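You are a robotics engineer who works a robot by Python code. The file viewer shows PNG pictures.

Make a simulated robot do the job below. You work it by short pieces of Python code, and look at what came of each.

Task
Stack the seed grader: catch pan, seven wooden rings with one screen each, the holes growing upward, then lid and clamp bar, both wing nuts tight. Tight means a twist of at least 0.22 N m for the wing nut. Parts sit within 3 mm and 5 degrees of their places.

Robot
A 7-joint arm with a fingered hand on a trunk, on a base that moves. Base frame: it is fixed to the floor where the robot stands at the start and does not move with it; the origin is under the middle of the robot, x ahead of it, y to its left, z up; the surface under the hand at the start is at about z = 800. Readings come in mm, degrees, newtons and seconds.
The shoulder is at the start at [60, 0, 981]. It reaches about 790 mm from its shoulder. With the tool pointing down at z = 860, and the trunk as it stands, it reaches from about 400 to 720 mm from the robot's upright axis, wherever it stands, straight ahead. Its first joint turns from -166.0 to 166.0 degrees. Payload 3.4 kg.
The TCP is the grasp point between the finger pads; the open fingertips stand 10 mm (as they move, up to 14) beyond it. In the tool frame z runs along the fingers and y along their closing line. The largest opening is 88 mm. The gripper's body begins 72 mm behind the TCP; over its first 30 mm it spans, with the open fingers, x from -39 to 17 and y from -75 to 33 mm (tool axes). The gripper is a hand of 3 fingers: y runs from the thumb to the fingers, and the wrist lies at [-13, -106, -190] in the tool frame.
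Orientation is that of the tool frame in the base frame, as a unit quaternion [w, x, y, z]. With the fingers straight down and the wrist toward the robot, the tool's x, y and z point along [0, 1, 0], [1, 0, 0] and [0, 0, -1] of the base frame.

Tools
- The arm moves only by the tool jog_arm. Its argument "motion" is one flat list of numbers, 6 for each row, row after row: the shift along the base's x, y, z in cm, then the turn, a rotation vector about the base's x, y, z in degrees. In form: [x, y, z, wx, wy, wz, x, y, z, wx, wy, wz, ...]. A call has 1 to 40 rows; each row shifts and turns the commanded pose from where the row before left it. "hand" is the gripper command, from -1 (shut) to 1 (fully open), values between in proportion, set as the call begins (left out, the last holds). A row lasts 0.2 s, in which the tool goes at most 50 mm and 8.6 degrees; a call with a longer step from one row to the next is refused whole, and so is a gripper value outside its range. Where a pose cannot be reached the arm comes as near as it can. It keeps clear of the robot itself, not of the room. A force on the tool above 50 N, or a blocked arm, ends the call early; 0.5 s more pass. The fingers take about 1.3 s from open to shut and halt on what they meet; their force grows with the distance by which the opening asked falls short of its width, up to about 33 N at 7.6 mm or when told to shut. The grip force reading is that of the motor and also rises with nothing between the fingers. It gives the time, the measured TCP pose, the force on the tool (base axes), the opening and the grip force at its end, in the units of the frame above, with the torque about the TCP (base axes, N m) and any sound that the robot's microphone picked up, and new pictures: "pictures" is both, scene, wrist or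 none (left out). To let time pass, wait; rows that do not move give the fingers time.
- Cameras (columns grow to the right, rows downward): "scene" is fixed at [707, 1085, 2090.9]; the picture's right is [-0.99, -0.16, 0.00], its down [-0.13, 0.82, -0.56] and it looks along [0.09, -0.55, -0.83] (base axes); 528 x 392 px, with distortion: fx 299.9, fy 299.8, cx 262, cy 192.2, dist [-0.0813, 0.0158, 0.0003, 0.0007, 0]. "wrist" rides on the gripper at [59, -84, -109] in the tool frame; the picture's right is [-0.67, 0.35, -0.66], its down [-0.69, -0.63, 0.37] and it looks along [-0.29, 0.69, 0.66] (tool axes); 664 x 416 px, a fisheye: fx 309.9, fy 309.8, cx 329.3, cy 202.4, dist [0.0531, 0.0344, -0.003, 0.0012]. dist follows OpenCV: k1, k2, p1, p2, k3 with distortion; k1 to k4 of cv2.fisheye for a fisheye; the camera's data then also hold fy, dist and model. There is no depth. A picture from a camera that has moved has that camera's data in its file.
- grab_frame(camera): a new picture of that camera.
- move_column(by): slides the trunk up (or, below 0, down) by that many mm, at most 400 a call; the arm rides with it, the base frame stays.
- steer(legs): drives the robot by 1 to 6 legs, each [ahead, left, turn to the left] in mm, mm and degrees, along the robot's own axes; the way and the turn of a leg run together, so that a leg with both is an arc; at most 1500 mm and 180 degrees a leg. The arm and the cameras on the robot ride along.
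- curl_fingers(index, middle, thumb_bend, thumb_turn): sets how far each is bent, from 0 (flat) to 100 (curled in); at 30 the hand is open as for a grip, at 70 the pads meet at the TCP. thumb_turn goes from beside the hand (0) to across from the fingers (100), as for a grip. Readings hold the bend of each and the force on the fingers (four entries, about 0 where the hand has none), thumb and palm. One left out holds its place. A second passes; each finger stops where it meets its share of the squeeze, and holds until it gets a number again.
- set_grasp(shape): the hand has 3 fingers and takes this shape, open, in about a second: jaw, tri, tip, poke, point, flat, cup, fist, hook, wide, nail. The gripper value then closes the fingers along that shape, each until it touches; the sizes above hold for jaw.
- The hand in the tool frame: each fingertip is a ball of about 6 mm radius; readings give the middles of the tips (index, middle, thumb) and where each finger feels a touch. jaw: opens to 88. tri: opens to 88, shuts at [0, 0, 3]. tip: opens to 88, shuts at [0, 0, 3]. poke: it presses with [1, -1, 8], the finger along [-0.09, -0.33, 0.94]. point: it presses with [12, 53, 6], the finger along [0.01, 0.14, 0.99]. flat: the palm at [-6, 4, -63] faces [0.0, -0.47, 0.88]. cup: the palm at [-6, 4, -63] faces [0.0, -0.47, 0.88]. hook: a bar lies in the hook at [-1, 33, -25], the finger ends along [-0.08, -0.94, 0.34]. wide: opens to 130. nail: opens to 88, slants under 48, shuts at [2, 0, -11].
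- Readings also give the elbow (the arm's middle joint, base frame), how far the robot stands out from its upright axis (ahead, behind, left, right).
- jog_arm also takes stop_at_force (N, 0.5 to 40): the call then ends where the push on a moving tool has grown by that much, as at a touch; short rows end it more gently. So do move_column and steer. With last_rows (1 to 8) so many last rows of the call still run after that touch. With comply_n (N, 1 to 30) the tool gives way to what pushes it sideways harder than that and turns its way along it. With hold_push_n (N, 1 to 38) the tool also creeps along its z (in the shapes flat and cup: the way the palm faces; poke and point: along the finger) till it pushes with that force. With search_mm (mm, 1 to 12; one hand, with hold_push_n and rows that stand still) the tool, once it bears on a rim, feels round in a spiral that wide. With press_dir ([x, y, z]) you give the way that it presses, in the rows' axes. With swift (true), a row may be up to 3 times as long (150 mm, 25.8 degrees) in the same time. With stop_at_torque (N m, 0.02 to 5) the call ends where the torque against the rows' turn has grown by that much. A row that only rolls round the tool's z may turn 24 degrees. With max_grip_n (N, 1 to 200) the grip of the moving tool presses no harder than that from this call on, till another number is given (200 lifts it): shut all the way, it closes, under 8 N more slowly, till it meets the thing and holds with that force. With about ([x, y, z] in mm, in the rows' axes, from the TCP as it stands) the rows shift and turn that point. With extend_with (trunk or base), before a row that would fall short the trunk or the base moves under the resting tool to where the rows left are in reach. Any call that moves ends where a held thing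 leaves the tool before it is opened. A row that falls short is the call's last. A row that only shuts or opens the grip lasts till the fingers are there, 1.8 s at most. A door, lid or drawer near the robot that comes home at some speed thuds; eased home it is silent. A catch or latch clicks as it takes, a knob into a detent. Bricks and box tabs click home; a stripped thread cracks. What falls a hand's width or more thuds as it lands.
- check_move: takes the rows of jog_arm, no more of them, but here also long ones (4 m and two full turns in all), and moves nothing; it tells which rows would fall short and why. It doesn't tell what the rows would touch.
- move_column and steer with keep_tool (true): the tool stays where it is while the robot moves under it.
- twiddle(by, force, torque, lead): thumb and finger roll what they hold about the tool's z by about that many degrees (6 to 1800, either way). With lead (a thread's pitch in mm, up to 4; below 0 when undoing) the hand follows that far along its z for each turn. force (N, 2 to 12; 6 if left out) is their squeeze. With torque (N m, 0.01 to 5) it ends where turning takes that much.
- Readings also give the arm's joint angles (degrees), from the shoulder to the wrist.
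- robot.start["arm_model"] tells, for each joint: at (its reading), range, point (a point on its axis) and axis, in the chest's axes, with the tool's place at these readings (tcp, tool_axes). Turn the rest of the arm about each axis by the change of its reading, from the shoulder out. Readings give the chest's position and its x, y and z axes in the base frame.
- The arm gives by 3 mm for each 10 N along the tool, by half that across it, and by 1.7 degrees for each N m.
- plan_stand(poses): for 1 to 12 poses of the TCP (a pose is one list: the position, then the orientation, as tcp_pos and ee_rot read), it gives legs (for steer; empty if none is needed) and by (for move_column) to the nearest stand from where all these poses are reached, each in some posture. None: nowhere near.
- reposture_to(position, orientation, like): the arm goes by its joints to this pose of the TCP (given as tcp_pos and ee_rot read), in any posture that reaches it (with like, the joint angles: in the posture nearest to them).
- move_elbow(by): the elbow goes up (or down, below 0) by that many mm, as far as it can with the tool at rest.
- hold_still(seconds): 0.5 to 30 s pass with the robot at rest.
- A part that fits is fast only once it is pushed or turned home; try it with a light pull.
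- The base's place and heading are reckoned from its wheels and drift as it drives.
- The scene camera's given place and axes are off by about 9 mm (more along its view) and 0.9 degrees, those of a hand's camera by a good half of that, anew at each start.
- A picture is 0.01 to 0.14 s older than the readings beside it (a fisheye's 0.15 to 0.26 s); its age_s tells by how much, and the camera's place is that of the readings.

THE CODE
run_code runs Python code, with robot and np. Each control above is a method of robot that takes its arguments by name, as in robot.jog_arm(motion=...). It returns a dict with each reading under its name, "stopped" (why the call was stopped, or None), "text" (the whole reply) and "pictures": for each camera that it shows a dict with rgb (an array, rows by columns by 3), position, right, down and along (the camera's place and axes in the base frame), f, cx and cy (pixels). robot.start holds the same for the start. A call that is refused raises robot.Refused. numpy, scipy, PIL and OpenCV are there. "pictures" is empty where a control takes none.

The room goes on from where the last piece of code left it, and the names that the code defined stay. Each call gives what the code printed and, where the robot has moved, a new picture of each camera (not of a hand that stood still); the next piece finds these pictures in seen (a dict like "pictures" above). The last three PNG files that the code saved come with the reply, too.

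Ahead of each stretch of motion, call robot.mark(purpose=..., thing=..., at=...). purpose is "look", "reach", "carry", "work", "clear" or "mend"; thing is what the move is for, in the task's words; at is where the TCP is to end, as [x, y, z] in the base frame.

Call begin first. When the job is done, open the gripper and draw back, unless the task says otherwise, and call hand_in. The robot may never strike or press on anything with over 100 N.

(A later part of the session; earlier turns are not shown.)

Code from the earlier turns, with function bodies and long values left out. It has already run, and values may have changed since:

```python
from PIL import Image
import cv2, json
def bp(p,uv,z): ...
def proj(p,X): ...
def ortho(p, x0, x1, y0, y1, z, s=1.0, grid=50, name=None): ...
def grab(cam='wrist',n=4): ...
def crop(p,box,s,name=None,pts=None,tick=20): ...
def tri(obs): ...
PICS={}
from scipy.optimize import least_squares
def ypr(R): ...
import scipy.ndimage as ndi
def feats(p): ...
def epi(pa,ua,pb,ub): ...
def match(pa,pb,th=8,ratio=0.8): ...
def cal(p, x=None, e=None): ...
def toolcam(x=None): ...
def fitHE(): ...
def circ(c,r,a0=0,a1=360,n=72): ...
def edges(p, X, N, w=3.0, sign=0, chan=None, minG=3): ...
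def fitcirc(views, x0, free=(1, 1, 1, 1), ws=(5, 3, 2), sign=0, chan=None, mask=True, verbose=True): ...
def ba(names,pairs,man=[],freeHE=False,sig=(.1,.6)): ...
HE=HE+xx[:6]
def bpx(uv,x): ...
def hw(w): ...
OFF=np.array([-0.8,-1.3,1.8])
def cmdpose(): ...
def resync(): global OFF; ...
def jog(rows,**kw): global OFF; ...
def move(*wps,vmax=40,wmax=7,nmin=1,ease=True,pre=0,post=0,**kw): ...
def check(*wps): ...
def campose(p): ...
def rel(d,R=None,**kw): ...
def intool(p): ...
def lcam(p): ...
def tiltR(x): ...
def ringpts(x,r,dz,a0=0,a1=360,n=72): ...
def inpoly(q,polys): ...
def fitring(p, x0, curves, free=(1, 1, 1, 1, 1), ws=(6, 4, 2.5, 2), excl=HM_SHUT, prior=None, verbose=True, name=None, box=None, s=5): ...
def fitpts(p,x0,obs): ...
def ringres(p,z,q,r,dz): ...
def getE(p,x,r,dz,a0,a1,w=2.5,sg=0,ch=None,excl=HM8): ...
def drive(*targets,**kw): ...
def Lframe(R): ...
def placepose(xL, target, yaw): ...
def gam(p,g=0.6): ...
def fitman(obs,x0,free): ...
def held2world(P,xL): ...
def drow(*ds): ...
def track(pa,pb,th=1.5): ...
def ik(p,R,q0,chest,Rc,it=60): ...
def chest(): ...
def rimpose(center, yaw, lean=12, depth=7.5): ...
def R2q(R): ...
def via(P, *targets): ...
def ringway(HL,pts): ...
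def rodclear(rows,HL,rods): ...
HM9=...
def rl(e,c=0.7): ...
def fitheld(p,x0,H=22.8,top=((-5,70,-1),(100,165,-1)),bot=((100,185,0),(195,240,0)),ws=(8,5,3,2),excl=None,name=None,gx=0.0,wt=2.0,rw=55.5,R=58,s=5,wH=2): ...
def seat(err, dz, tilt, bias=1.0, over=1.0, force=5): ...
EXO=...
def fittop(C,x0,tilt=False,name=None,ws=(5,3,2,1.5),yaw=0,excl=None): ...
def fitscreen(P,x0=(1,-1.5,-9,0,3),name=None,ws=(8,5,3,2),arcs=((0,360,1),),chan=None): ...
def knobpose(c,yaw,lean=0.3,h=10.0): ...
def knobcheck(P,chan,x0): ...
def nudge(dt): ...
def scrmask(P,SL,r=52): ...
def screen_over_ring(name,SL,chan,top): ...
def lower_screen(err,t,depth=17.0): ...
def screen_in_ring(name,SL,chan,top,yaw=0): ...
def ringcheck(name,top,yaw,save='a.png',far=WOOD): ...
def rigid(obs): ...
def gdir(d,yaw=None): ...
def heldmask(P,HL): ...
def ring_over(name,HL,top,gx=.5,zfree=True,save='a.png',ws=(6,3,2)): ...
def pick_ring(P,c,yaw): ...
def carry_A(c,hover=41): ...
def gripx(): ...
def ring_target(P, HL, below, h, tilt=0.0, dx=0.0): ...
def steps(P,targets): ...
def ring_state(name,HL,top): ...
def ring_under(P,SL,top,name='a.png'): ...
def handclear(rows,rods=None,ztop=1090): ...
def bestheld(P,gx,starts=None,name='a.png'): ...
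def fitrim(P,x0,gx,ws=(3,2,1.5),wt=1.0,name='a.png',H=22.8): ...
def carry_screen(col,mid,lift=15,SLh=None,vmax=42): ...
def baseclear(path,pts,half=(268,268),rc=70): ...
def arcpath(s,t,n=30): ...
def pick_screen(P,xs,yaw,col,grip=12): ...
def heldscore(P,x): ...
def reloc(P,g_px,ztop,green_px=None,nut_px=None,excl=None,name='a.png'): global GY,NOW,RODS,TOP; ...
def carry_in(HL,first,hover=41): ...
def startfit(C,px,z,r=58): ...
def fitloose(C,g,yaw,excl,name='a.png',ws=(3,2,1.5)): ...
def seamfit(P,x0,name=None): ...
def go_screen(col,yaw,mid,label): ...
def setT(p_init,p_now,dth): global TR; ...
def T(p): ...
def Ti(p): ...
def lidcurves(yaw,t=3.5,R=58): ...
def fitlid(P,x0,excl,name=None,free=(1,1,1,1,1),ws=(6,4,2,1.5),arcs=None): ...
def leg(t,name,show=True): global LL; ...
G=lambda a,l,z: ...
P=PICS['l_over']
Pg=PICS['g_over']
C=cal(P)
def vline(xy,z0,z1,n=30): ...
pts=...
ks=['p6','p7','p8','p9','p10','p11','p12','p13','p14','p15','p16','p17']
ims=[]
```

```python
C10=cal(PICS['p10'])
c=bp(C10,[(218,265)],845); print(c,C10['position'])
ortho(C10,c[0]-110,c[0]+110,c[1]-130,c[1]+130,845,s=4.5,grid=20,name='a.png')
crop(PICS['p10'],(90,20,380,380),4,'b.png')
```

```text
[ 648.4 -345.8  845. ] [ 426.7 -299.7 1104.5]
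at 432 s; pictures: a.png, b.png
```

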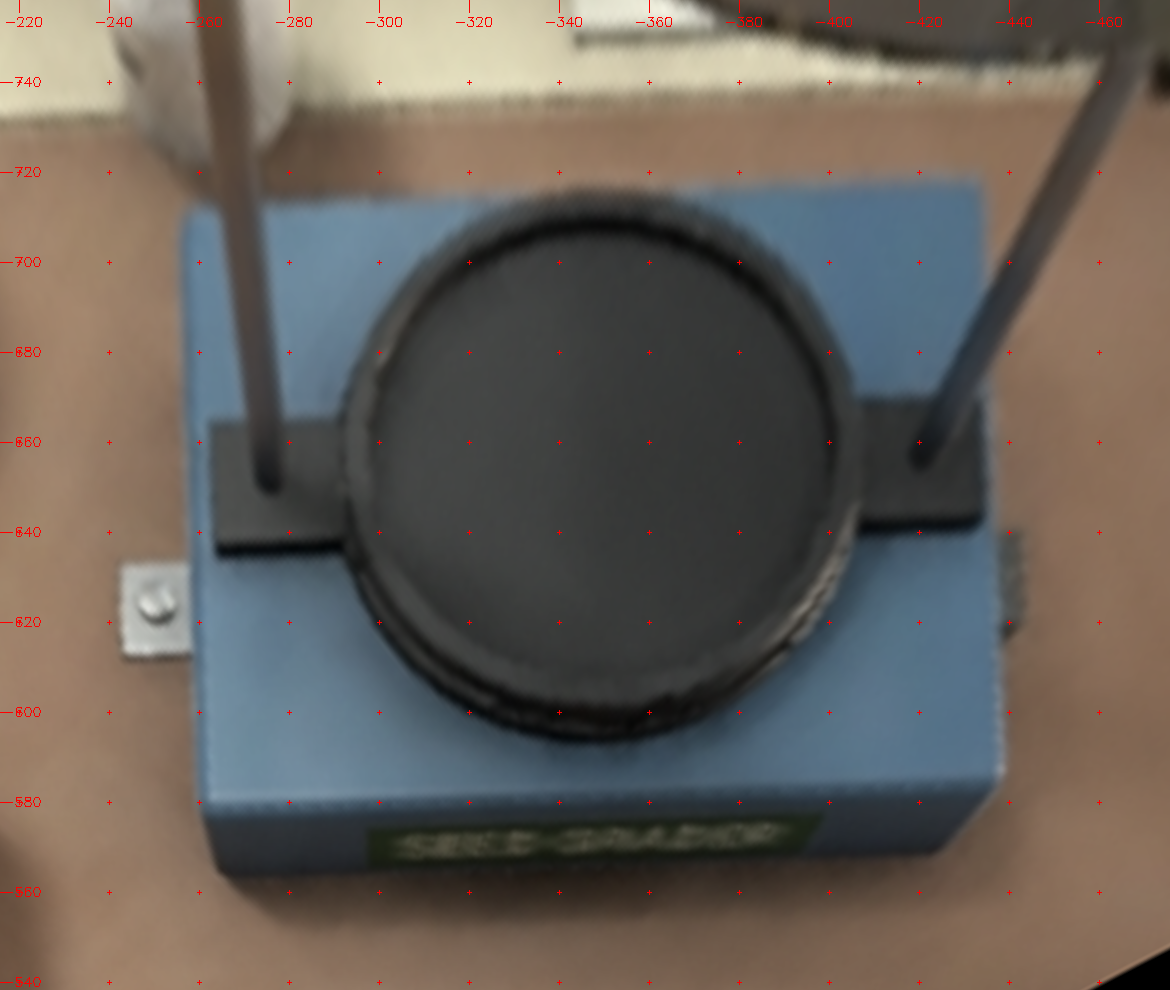

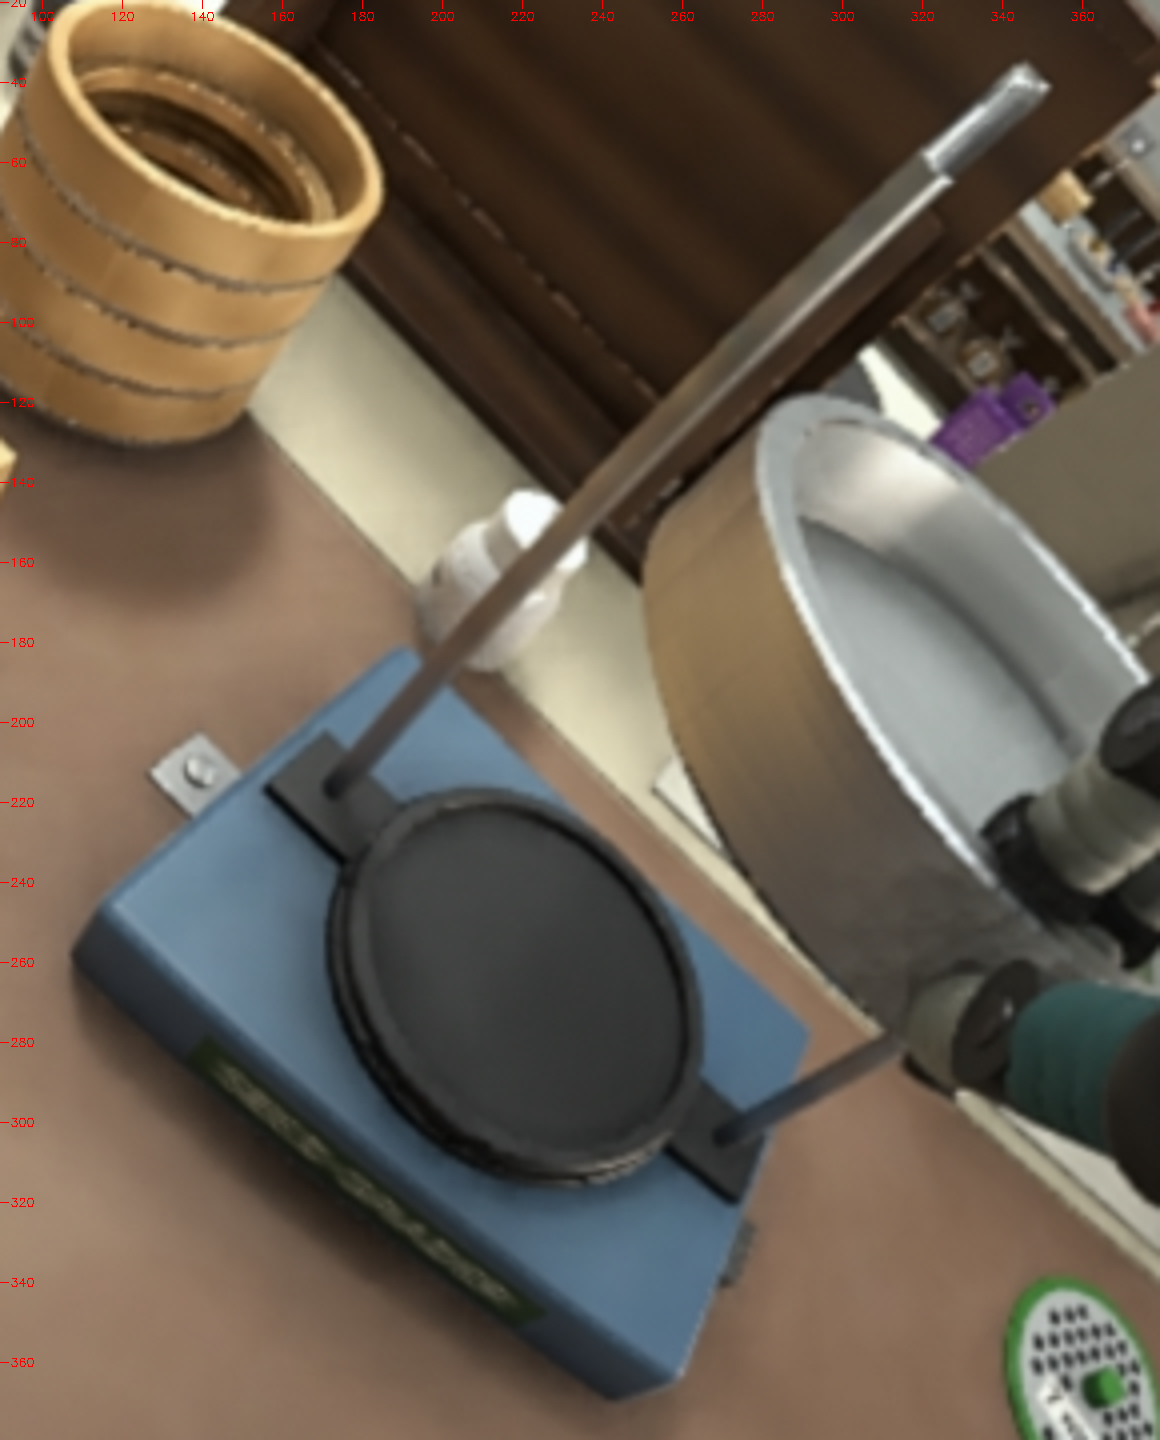

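```python
ks=['t6','r7o','r7p','r7w','r7r','g_green','g_over','g_in','g_done','v4','v5','l_over']
ims=[]
for k in ks:
    im=PICS[k]['rgb'].copy(); cv2.putText(im,k,(5,25),0,0.9,(255,0,0),2); ims.append(im); print(k,cal(PICS[k])['position'],ypr(campose(PICS[k])[1]),PICS[k]['rd']['robot x, y, heading'])
Image.fromarray(np.vstack([np.hstack(ims[i:i+3]) for i in range(0,12,3)])).save('a.png')
```

```text
t6 [ 398.6 -222.8 1152.4] [ 3.3 12.2 -0.2] [87.4, -343.0, 3.4]
r7o [ 532.1 -230.  1131.9] [ 4.8 12.3 -0.3] [87.4, -343.0, 3.4]
r7p [ 532.  -230.1 1119. ] [ 4.8 11.9 -0.5] [87.4, -343.0, 3.4]
r7w [ 536.6 -234.2 1121.1] [4.6 8.7 0.5] [87.4, -343.0, 3.4]
r7r [ 536.7 -233.2 1121.9] [4.6 8.6 0.5] [87.4, -343.0, 3.4]
g_green [ 712.2 -479.   917.2] [-20.1   0.4   0.5] [87.4, -343.0, 3.4]
g_over [ 604.1 -225.9 1159.3] [4.9 1.8 0.9] [87.4, -343.0, 3.4]
g_in [ 600.3 -232.2 1130.9] [4.8 2.7 1.7] [87.4, -343.0, 3.4]
g_done [ 407.5 -263.  1157.8] [ 3.4  5.4 -0.1] [87.4, -342.9, 3.4]
v4 [ 293.2 1141.1 1183.4] [ 9.3  0.7 -0.1] [-33.5, 1025.8, 9.1]
v5 [ 477.3 -275.8 1182.9] [ 5.9  0.7 -0.1] [151.1, -373.4, 6.0]
l_over [ 668.  -204.5 1167.2] [ 7.2 -0.1 -0.3] [151.1, -373.3, 6.0]
at 432 s; pictures: a.png
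```

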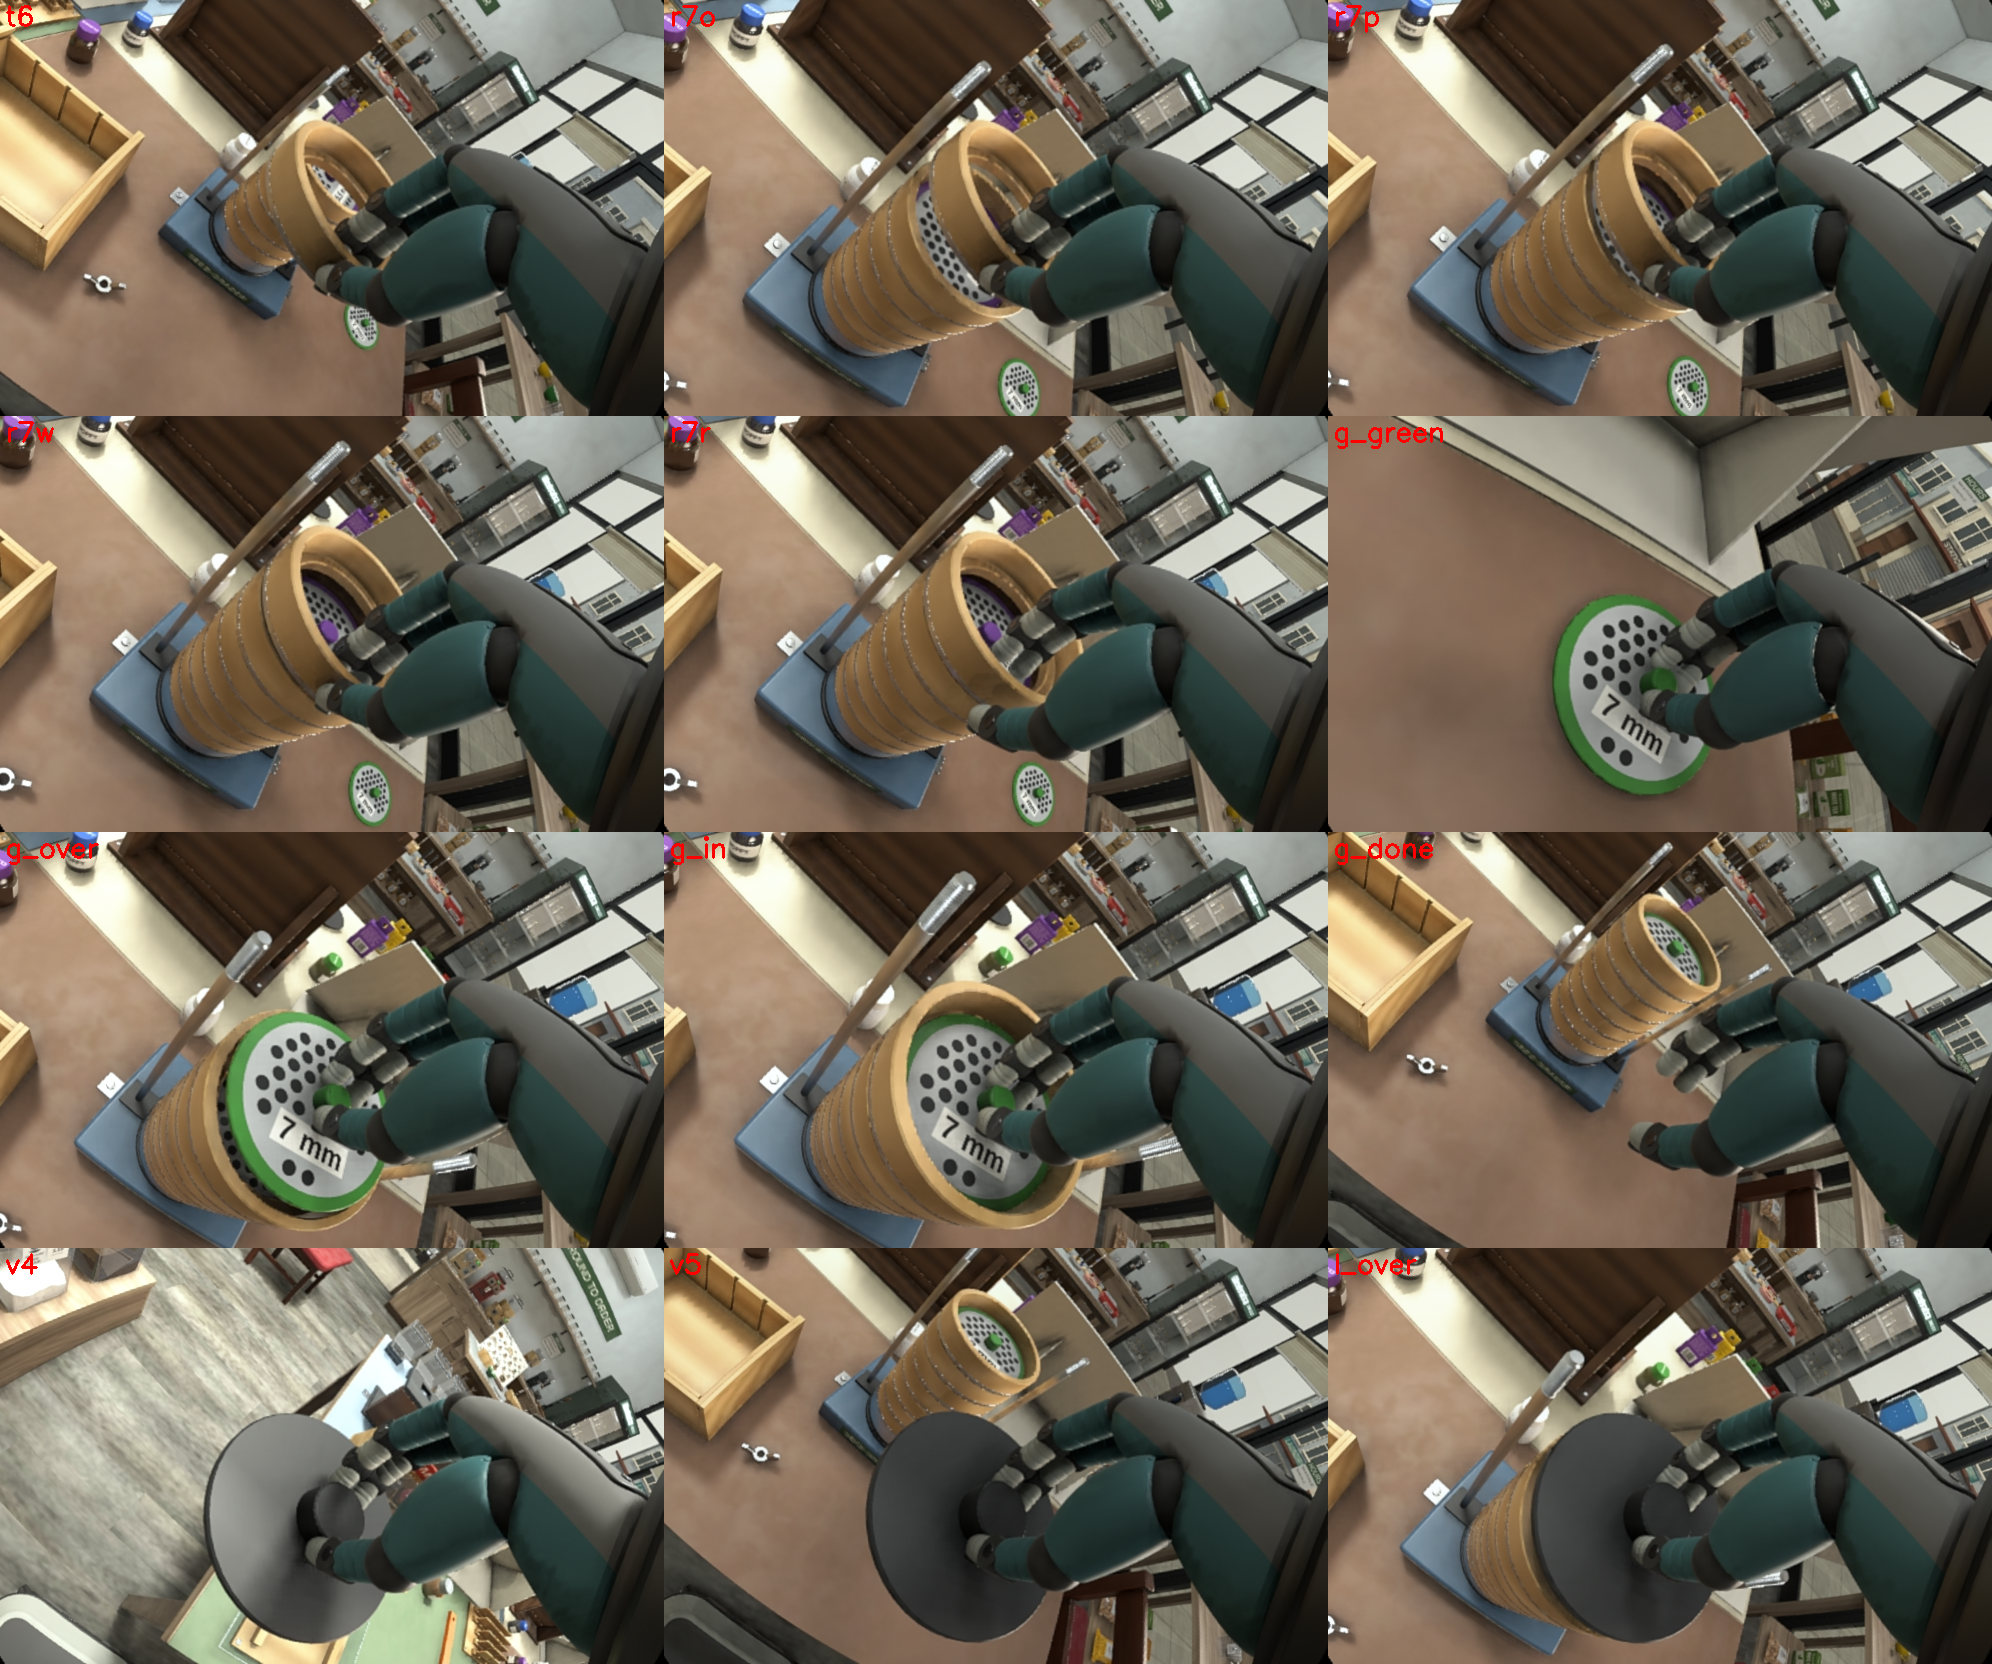

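```python
def tiles(items,s=8,h=20,name='a.png',ncol=5):
    out=[]
    for k,(u,v) in items:
        Q=PICS[k] if isinstance(k,str) else k
        u0,v0=int(u)-h,int(v)-h
        im=crop(Q,(u0,v0,u0+2*h,v0+2*h),s,tick=10); cv2.putText(im,k if isinstance(k,str) else '',(40,im.shape[0]-8),0,0.6,(255,255,0),2); out.append(im)
    while len(out)%ncol: out.append(np.zeros_like(out[0]))
    Image.fromarray(np.vstack([np.hstack(out[i:i+ncol]) for i in range(0,len(out),ncol)])).save(name)
tiles([('g_done',(340,16)),('g_done',(438,138)),('g_done',(212,155)),('g_over',(264,105)),('g_over',(472,328)),
       ('g_over',(142,265)),('g_in',(303,47)),('g_in',(142,255)),('r7r',(345,36)),('r7r',(162,232)),
       ('t6',(344,70)),('t6',(209,200)),('v5',(421,114)),('v5',(210,141)),('l_over',(137,257))],s=9)
```

```text
at 432 s; pictures: a.png
```

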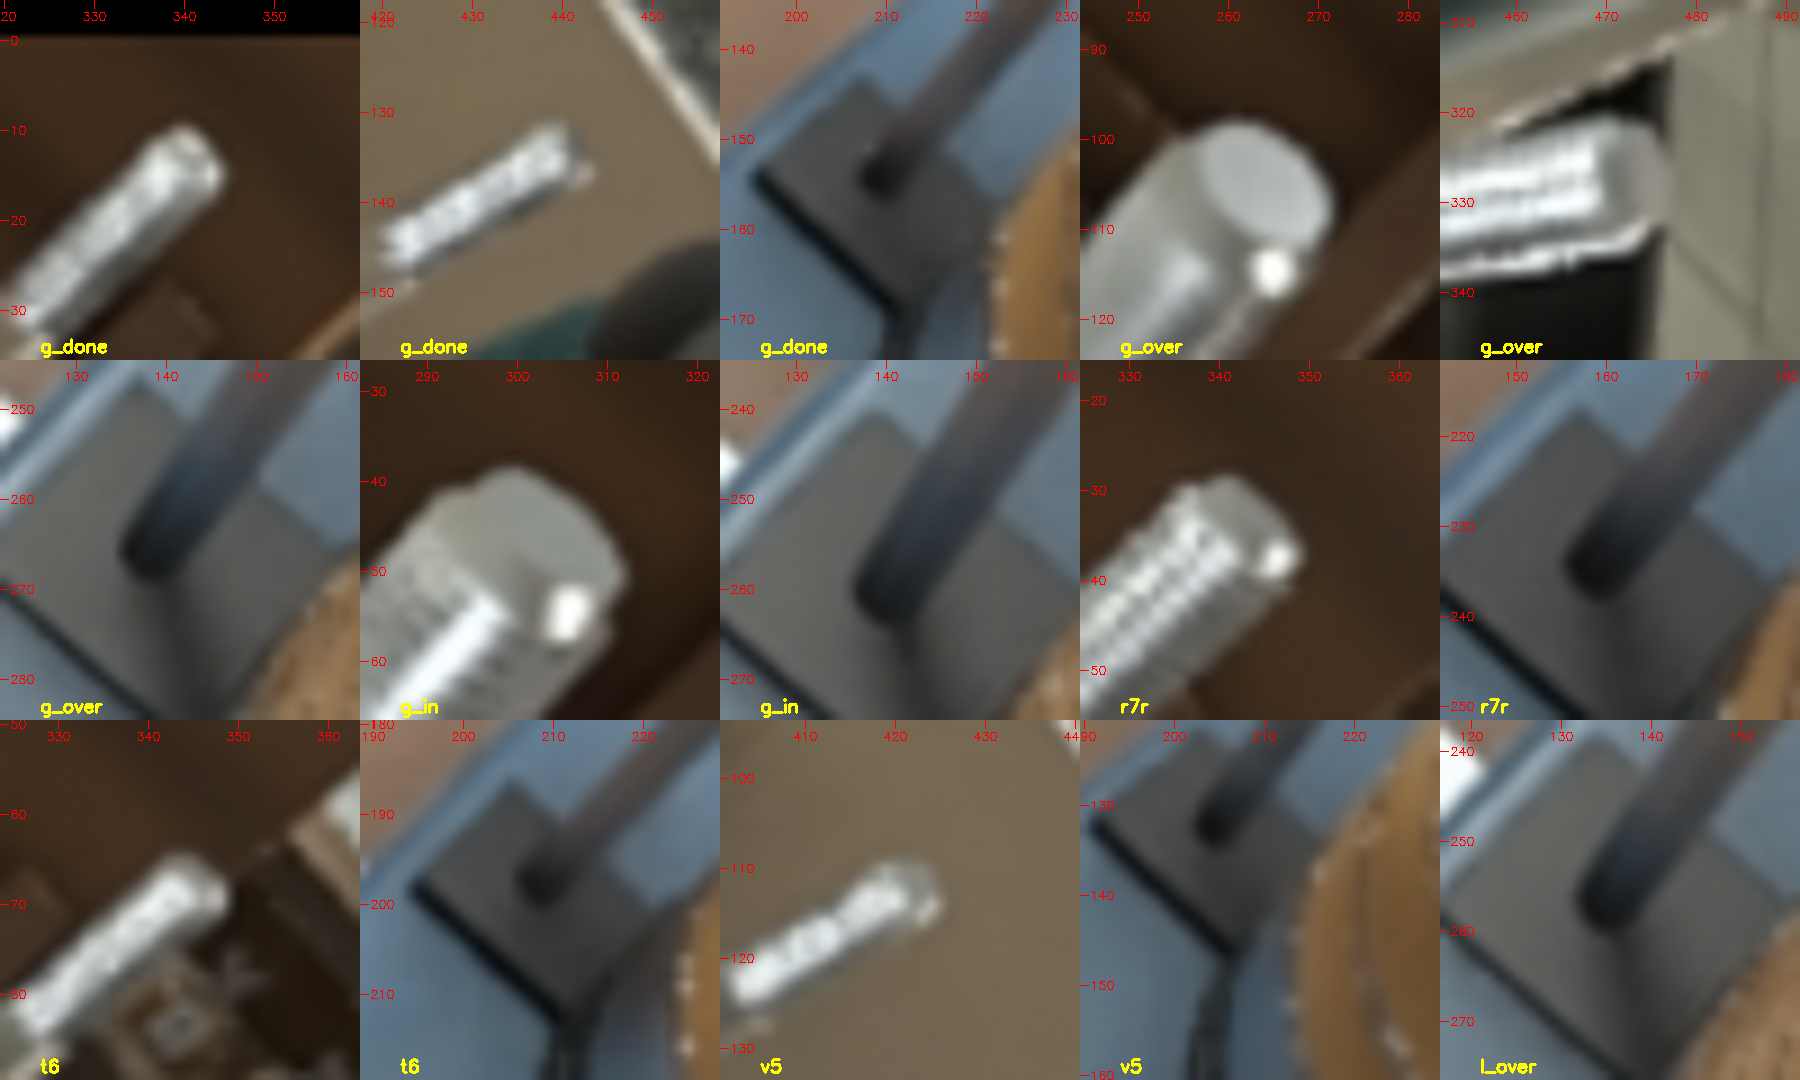

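```python
Cs={k:cal(PICS[k]) for k in ['g_done','g_over','g_in','r7r','t6','v5','l_over']}
Lt={'g_done':(342,12.7),'g_over':(264.3,104.7),'g_in':(305,45.2),'r7r':(344.7,33),'t6':(346,67)}
Rtp={'g_done':(441.5,133.8),'g_over':(474.5,327.5)}
Lb={'g_done':(209.7,153.8),'g_over':(138.7,265.5),'g_in':(140.3,260),'r7r':(159.3,234.5),'t6':(208.5,197.3)}
for nm,D in [('Ltop',Lt),('Rtop',Rtp),('Lbase',Lb)]:
    print(nm,*tri([(Cs[k],v) for k,v in D.items()]))
print('Rtop v',*tri([(Cs['v5'],(423.5,112)),(Cs['l_over'],(457.5,328))]))
print('Lbase v',*tri([(Cs['v5'],(204.7,131.8)),(Cs['l_over'],(135.3,256.5))]))
for k in ['g_done','g_over','g_in','r7r']:
    try:
        x=fitring(Cs[k],[692.1,-283.4,1038.9,0,0],[(58,0,-180,180,1)] if False else [(58,0,0,360,0)],free=(1,1,1,0,0),excl=EXO,verbose=True)
    except Exception as e: print(k,e)
```

```text
Ltop [ 695.3 -208.3 1086.4] [[-0.3, 0.5], [1.1, 0.5], [-2.3, -2.1], [0.4, 1.0], [0.5, -0.5]]
Rtop [ 705.7 -356.9 1088.5] [[0.3, -0.0], [-0.6, -0.0]]
Lbase [ 691.9 -210.   838.9] [[0.2, 0.4], [-0.9, 0.8], [-0.0, -1.1], [0.7, -0.4], [-0.1, 0.1]]
Rtop v [ 770.6 -329.  1088.2] [[0.4, -0.1], [-0.7, 0.1]]
Lbase v [ 750.6 -183.4  840.9] [[0.2, 0.1], [-0.3, -0.2]]
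ring [ 690.7 -284.3 1038.3    0.     0. ] n [127] mad 0.25
ring [ 692.2 -283.4 1038.9    0.     0. ] n [84] mad 0.24
ring [ 691.1 -285.7 1037.7    0.     0. ] n [95] mad 0.2
ring [ 690.6 -283.5 1037.4    0.     0. ] n [77] mad 0.38
at 432 s; pictures: none, as the robot has not moved
```

```python
crop(PICS['g_done'],(160,40,420,270),6,'a.png')
crop(PICS['r7r'],(100,90,420,390),5,'b.png')
s=grab('scene',12); PICS['sc_lid']=s
crop(s,(280,65,340,140),16,'c.png',tick=10)
```

```text
at 432 s; pictures: a.png, b.png, c.png
```

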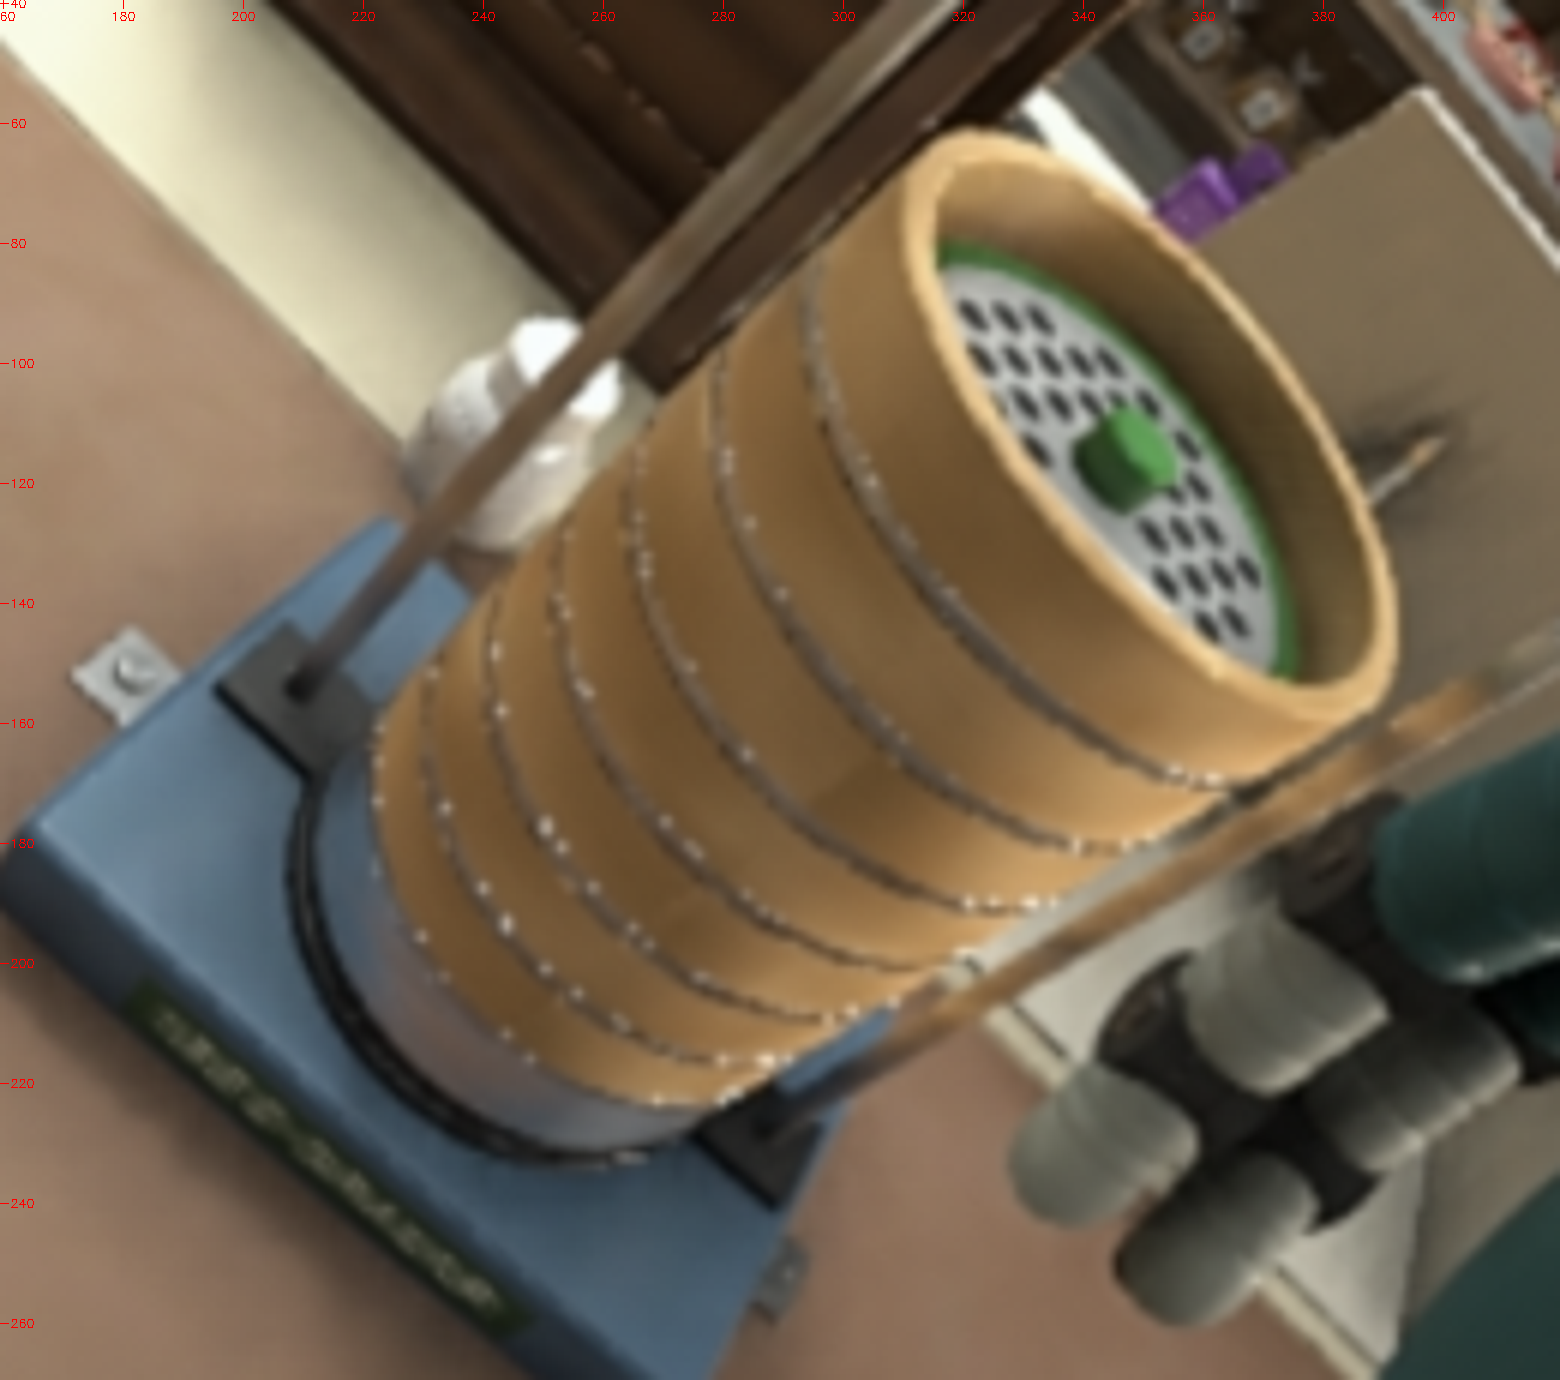

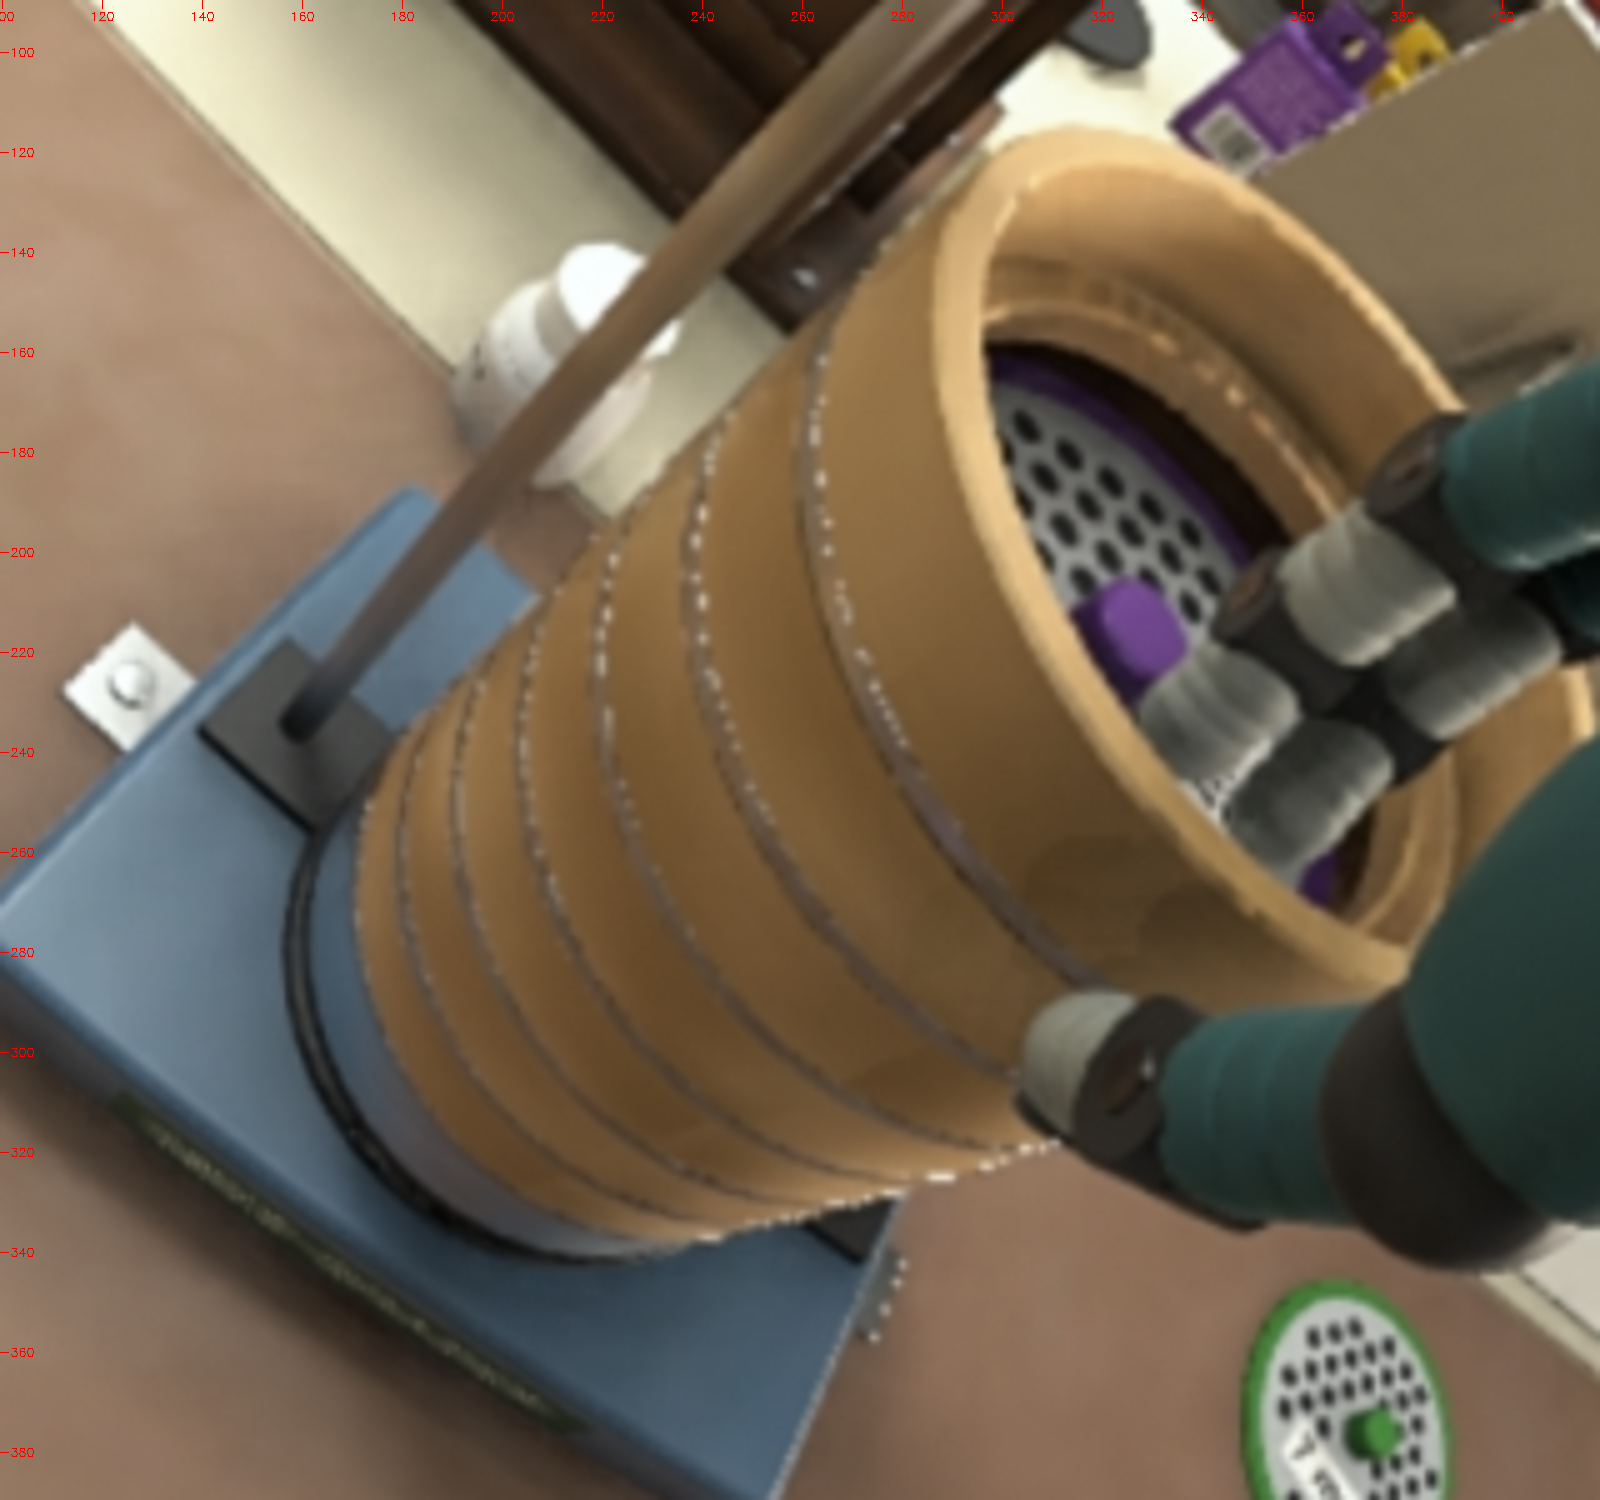

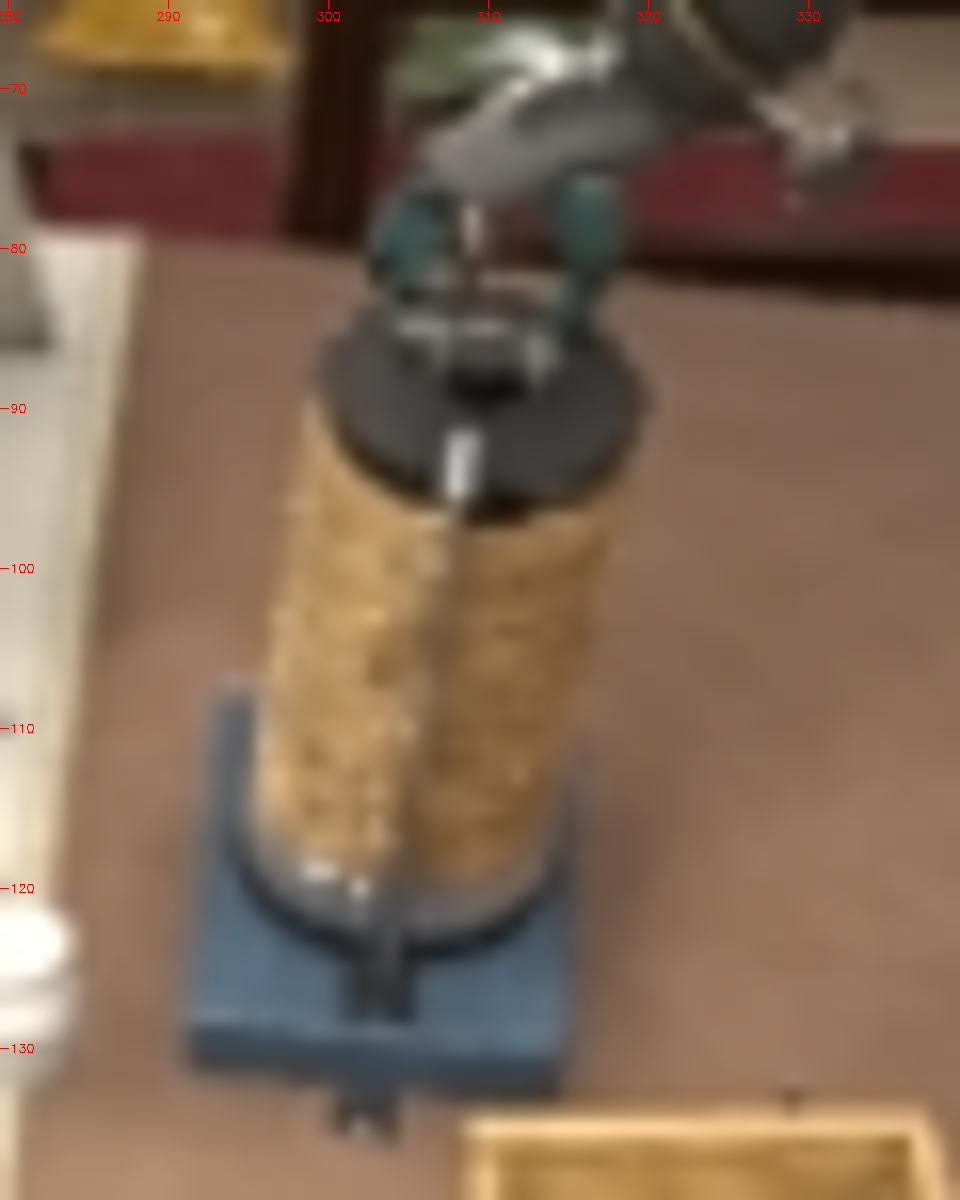

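```python
def bandpts(C,c,r,a0,a1,w=4,n=50,excl=None):
    X=circ([*c],r,a0,a1,n); u=proj(C,X); tn=np.gradient(u,axis=0); tn/=np.linalg.norm(tn,axis=1)[:,None]; nn=np.c_[-tn[:,1],tn[:,0]]
    im=C['rgb'].astype(np.float32); ch=(im[...,0]-im[...,2])/(im[...,0]+im[...,2]+10)
    s=np.arange(-w,w+.01,.25); Q=u[:,None]+s[None,:,None]*nn[:,None]
    V=ndi.gaussian_filter1d(ndi.map_coordinates(ch,[Q[...,1],Q[...,0]],order=1,mode='nearest'),2,axis=1)
    i=V.argmin(1); j=np.arange(n); ok=(i>1)&(i<len(s)-2)&(np.minimum(V[:,0],V[:,-1])-V[j,i]>0.04)
    q=u+s[i][:,None]*nn
    if excl is not None: ok&=~inpoly(q,excl)
    return q[ok]
def fitseam(C,q,z,x0,r=58):
    def f(y):
        B=bp(C,q,z); return np.hypot(B[:,0]-y[0],B[:,1]-y[1])-r
    so=least_squares(f,x0,loss='cauchy',f_scale=.5); return so.x,np.median(np.abs(so.fun))
SE={}
for k,(a0,a1) in {'g_done':(115,245),'r7r':(105,205),'g_over':(110,200),'g_in':(110,200)}.items():
    C=Cs[k]; c=np.array([691.,-284.]); allq=[]; print(k)
    for i in range(1,7):
        z=1038-24*i+1
        for w in (3.5,2.5):
            q=bandpts(C,[*c,z],58,a0,a1,w=w if k in('g_done','r7r') else w*0.8,excl=HM9)
            if len(q)<8: break
            c,m=fitseam(C,q,z,c)
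        print('  ring',8-i,'z',z,c.round(1),len(q),round(m,2)); SE[(k,8-i)]=q; allq.append(q); c=c+[1,0]
    if k=='g_done': crop(C,(190,50,410,250),6,'a.png',np.vstack(allq))
    if k=='g_over': crop(C,(110,170,330,416),5,'b.png',np.vstack(allq))
```

```text
g_done
  ring 7 z 1015 [ 694.3 -283.9] 39 0.21
  ring 6 z 991 [ 694.2 -283.8] 33 0.35
  ring 5 z 967 [ 694.6 -283.9] 34 0.26
  ring 4 z 943 [ 695.5 -283.8] 25 0.47
  ring 3 z 919 [ 695.9 -283.5] 29 0.37
  ring 2 z 895 [ 696.2 -283.7] 29 0.32
r7r
  ring 7 z 1015 [ 692.  -283.9] 22 0.07
  ring 6 z 991 [ 692.6 -284. ] 36 0.13
  ring 5 z 967 [ 693.1 -284.2] 40 0.17
  ring 4 z 943 [ 693.7 -284.5] 37 0.15
  ring 3 z 919 [ 694.4 -284.4] 28 0.21
  ring 2 z 895 [ 695.4 -283.9] 28 0.12
g_over
  ring 7 z 1015 [ 691. -284.] 0 0.12
  ring 6 z 991 [ 692. -284.] 0 0.12
  ring 5 z 967 [ 693. -284.] 0 0.12
  ring 4 z 943 [ 694. -284.] 0 0.12
  ring 3 z 919 [ 695. -284.] 0 0.12
  ring 2 z 895 [ 696. -284.] 0 0.12
g_in
  ring 7 z 1015 [ 691. -284.] 0 0.12
  ring 6 z 991 [ 692. -284.] 1 0.12
  ring 5 z 967 [ 693. -284.] 5 0.12
  ring 4 z 943 [ 694. -284.] 1 0.12
  ring 3 z 919 [ 695. -284.] 7 0.12
  ring 2 z 895 [ 695.8 -284.9] 8 0.04
at 432 s; pictures: a.png, b.png
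```

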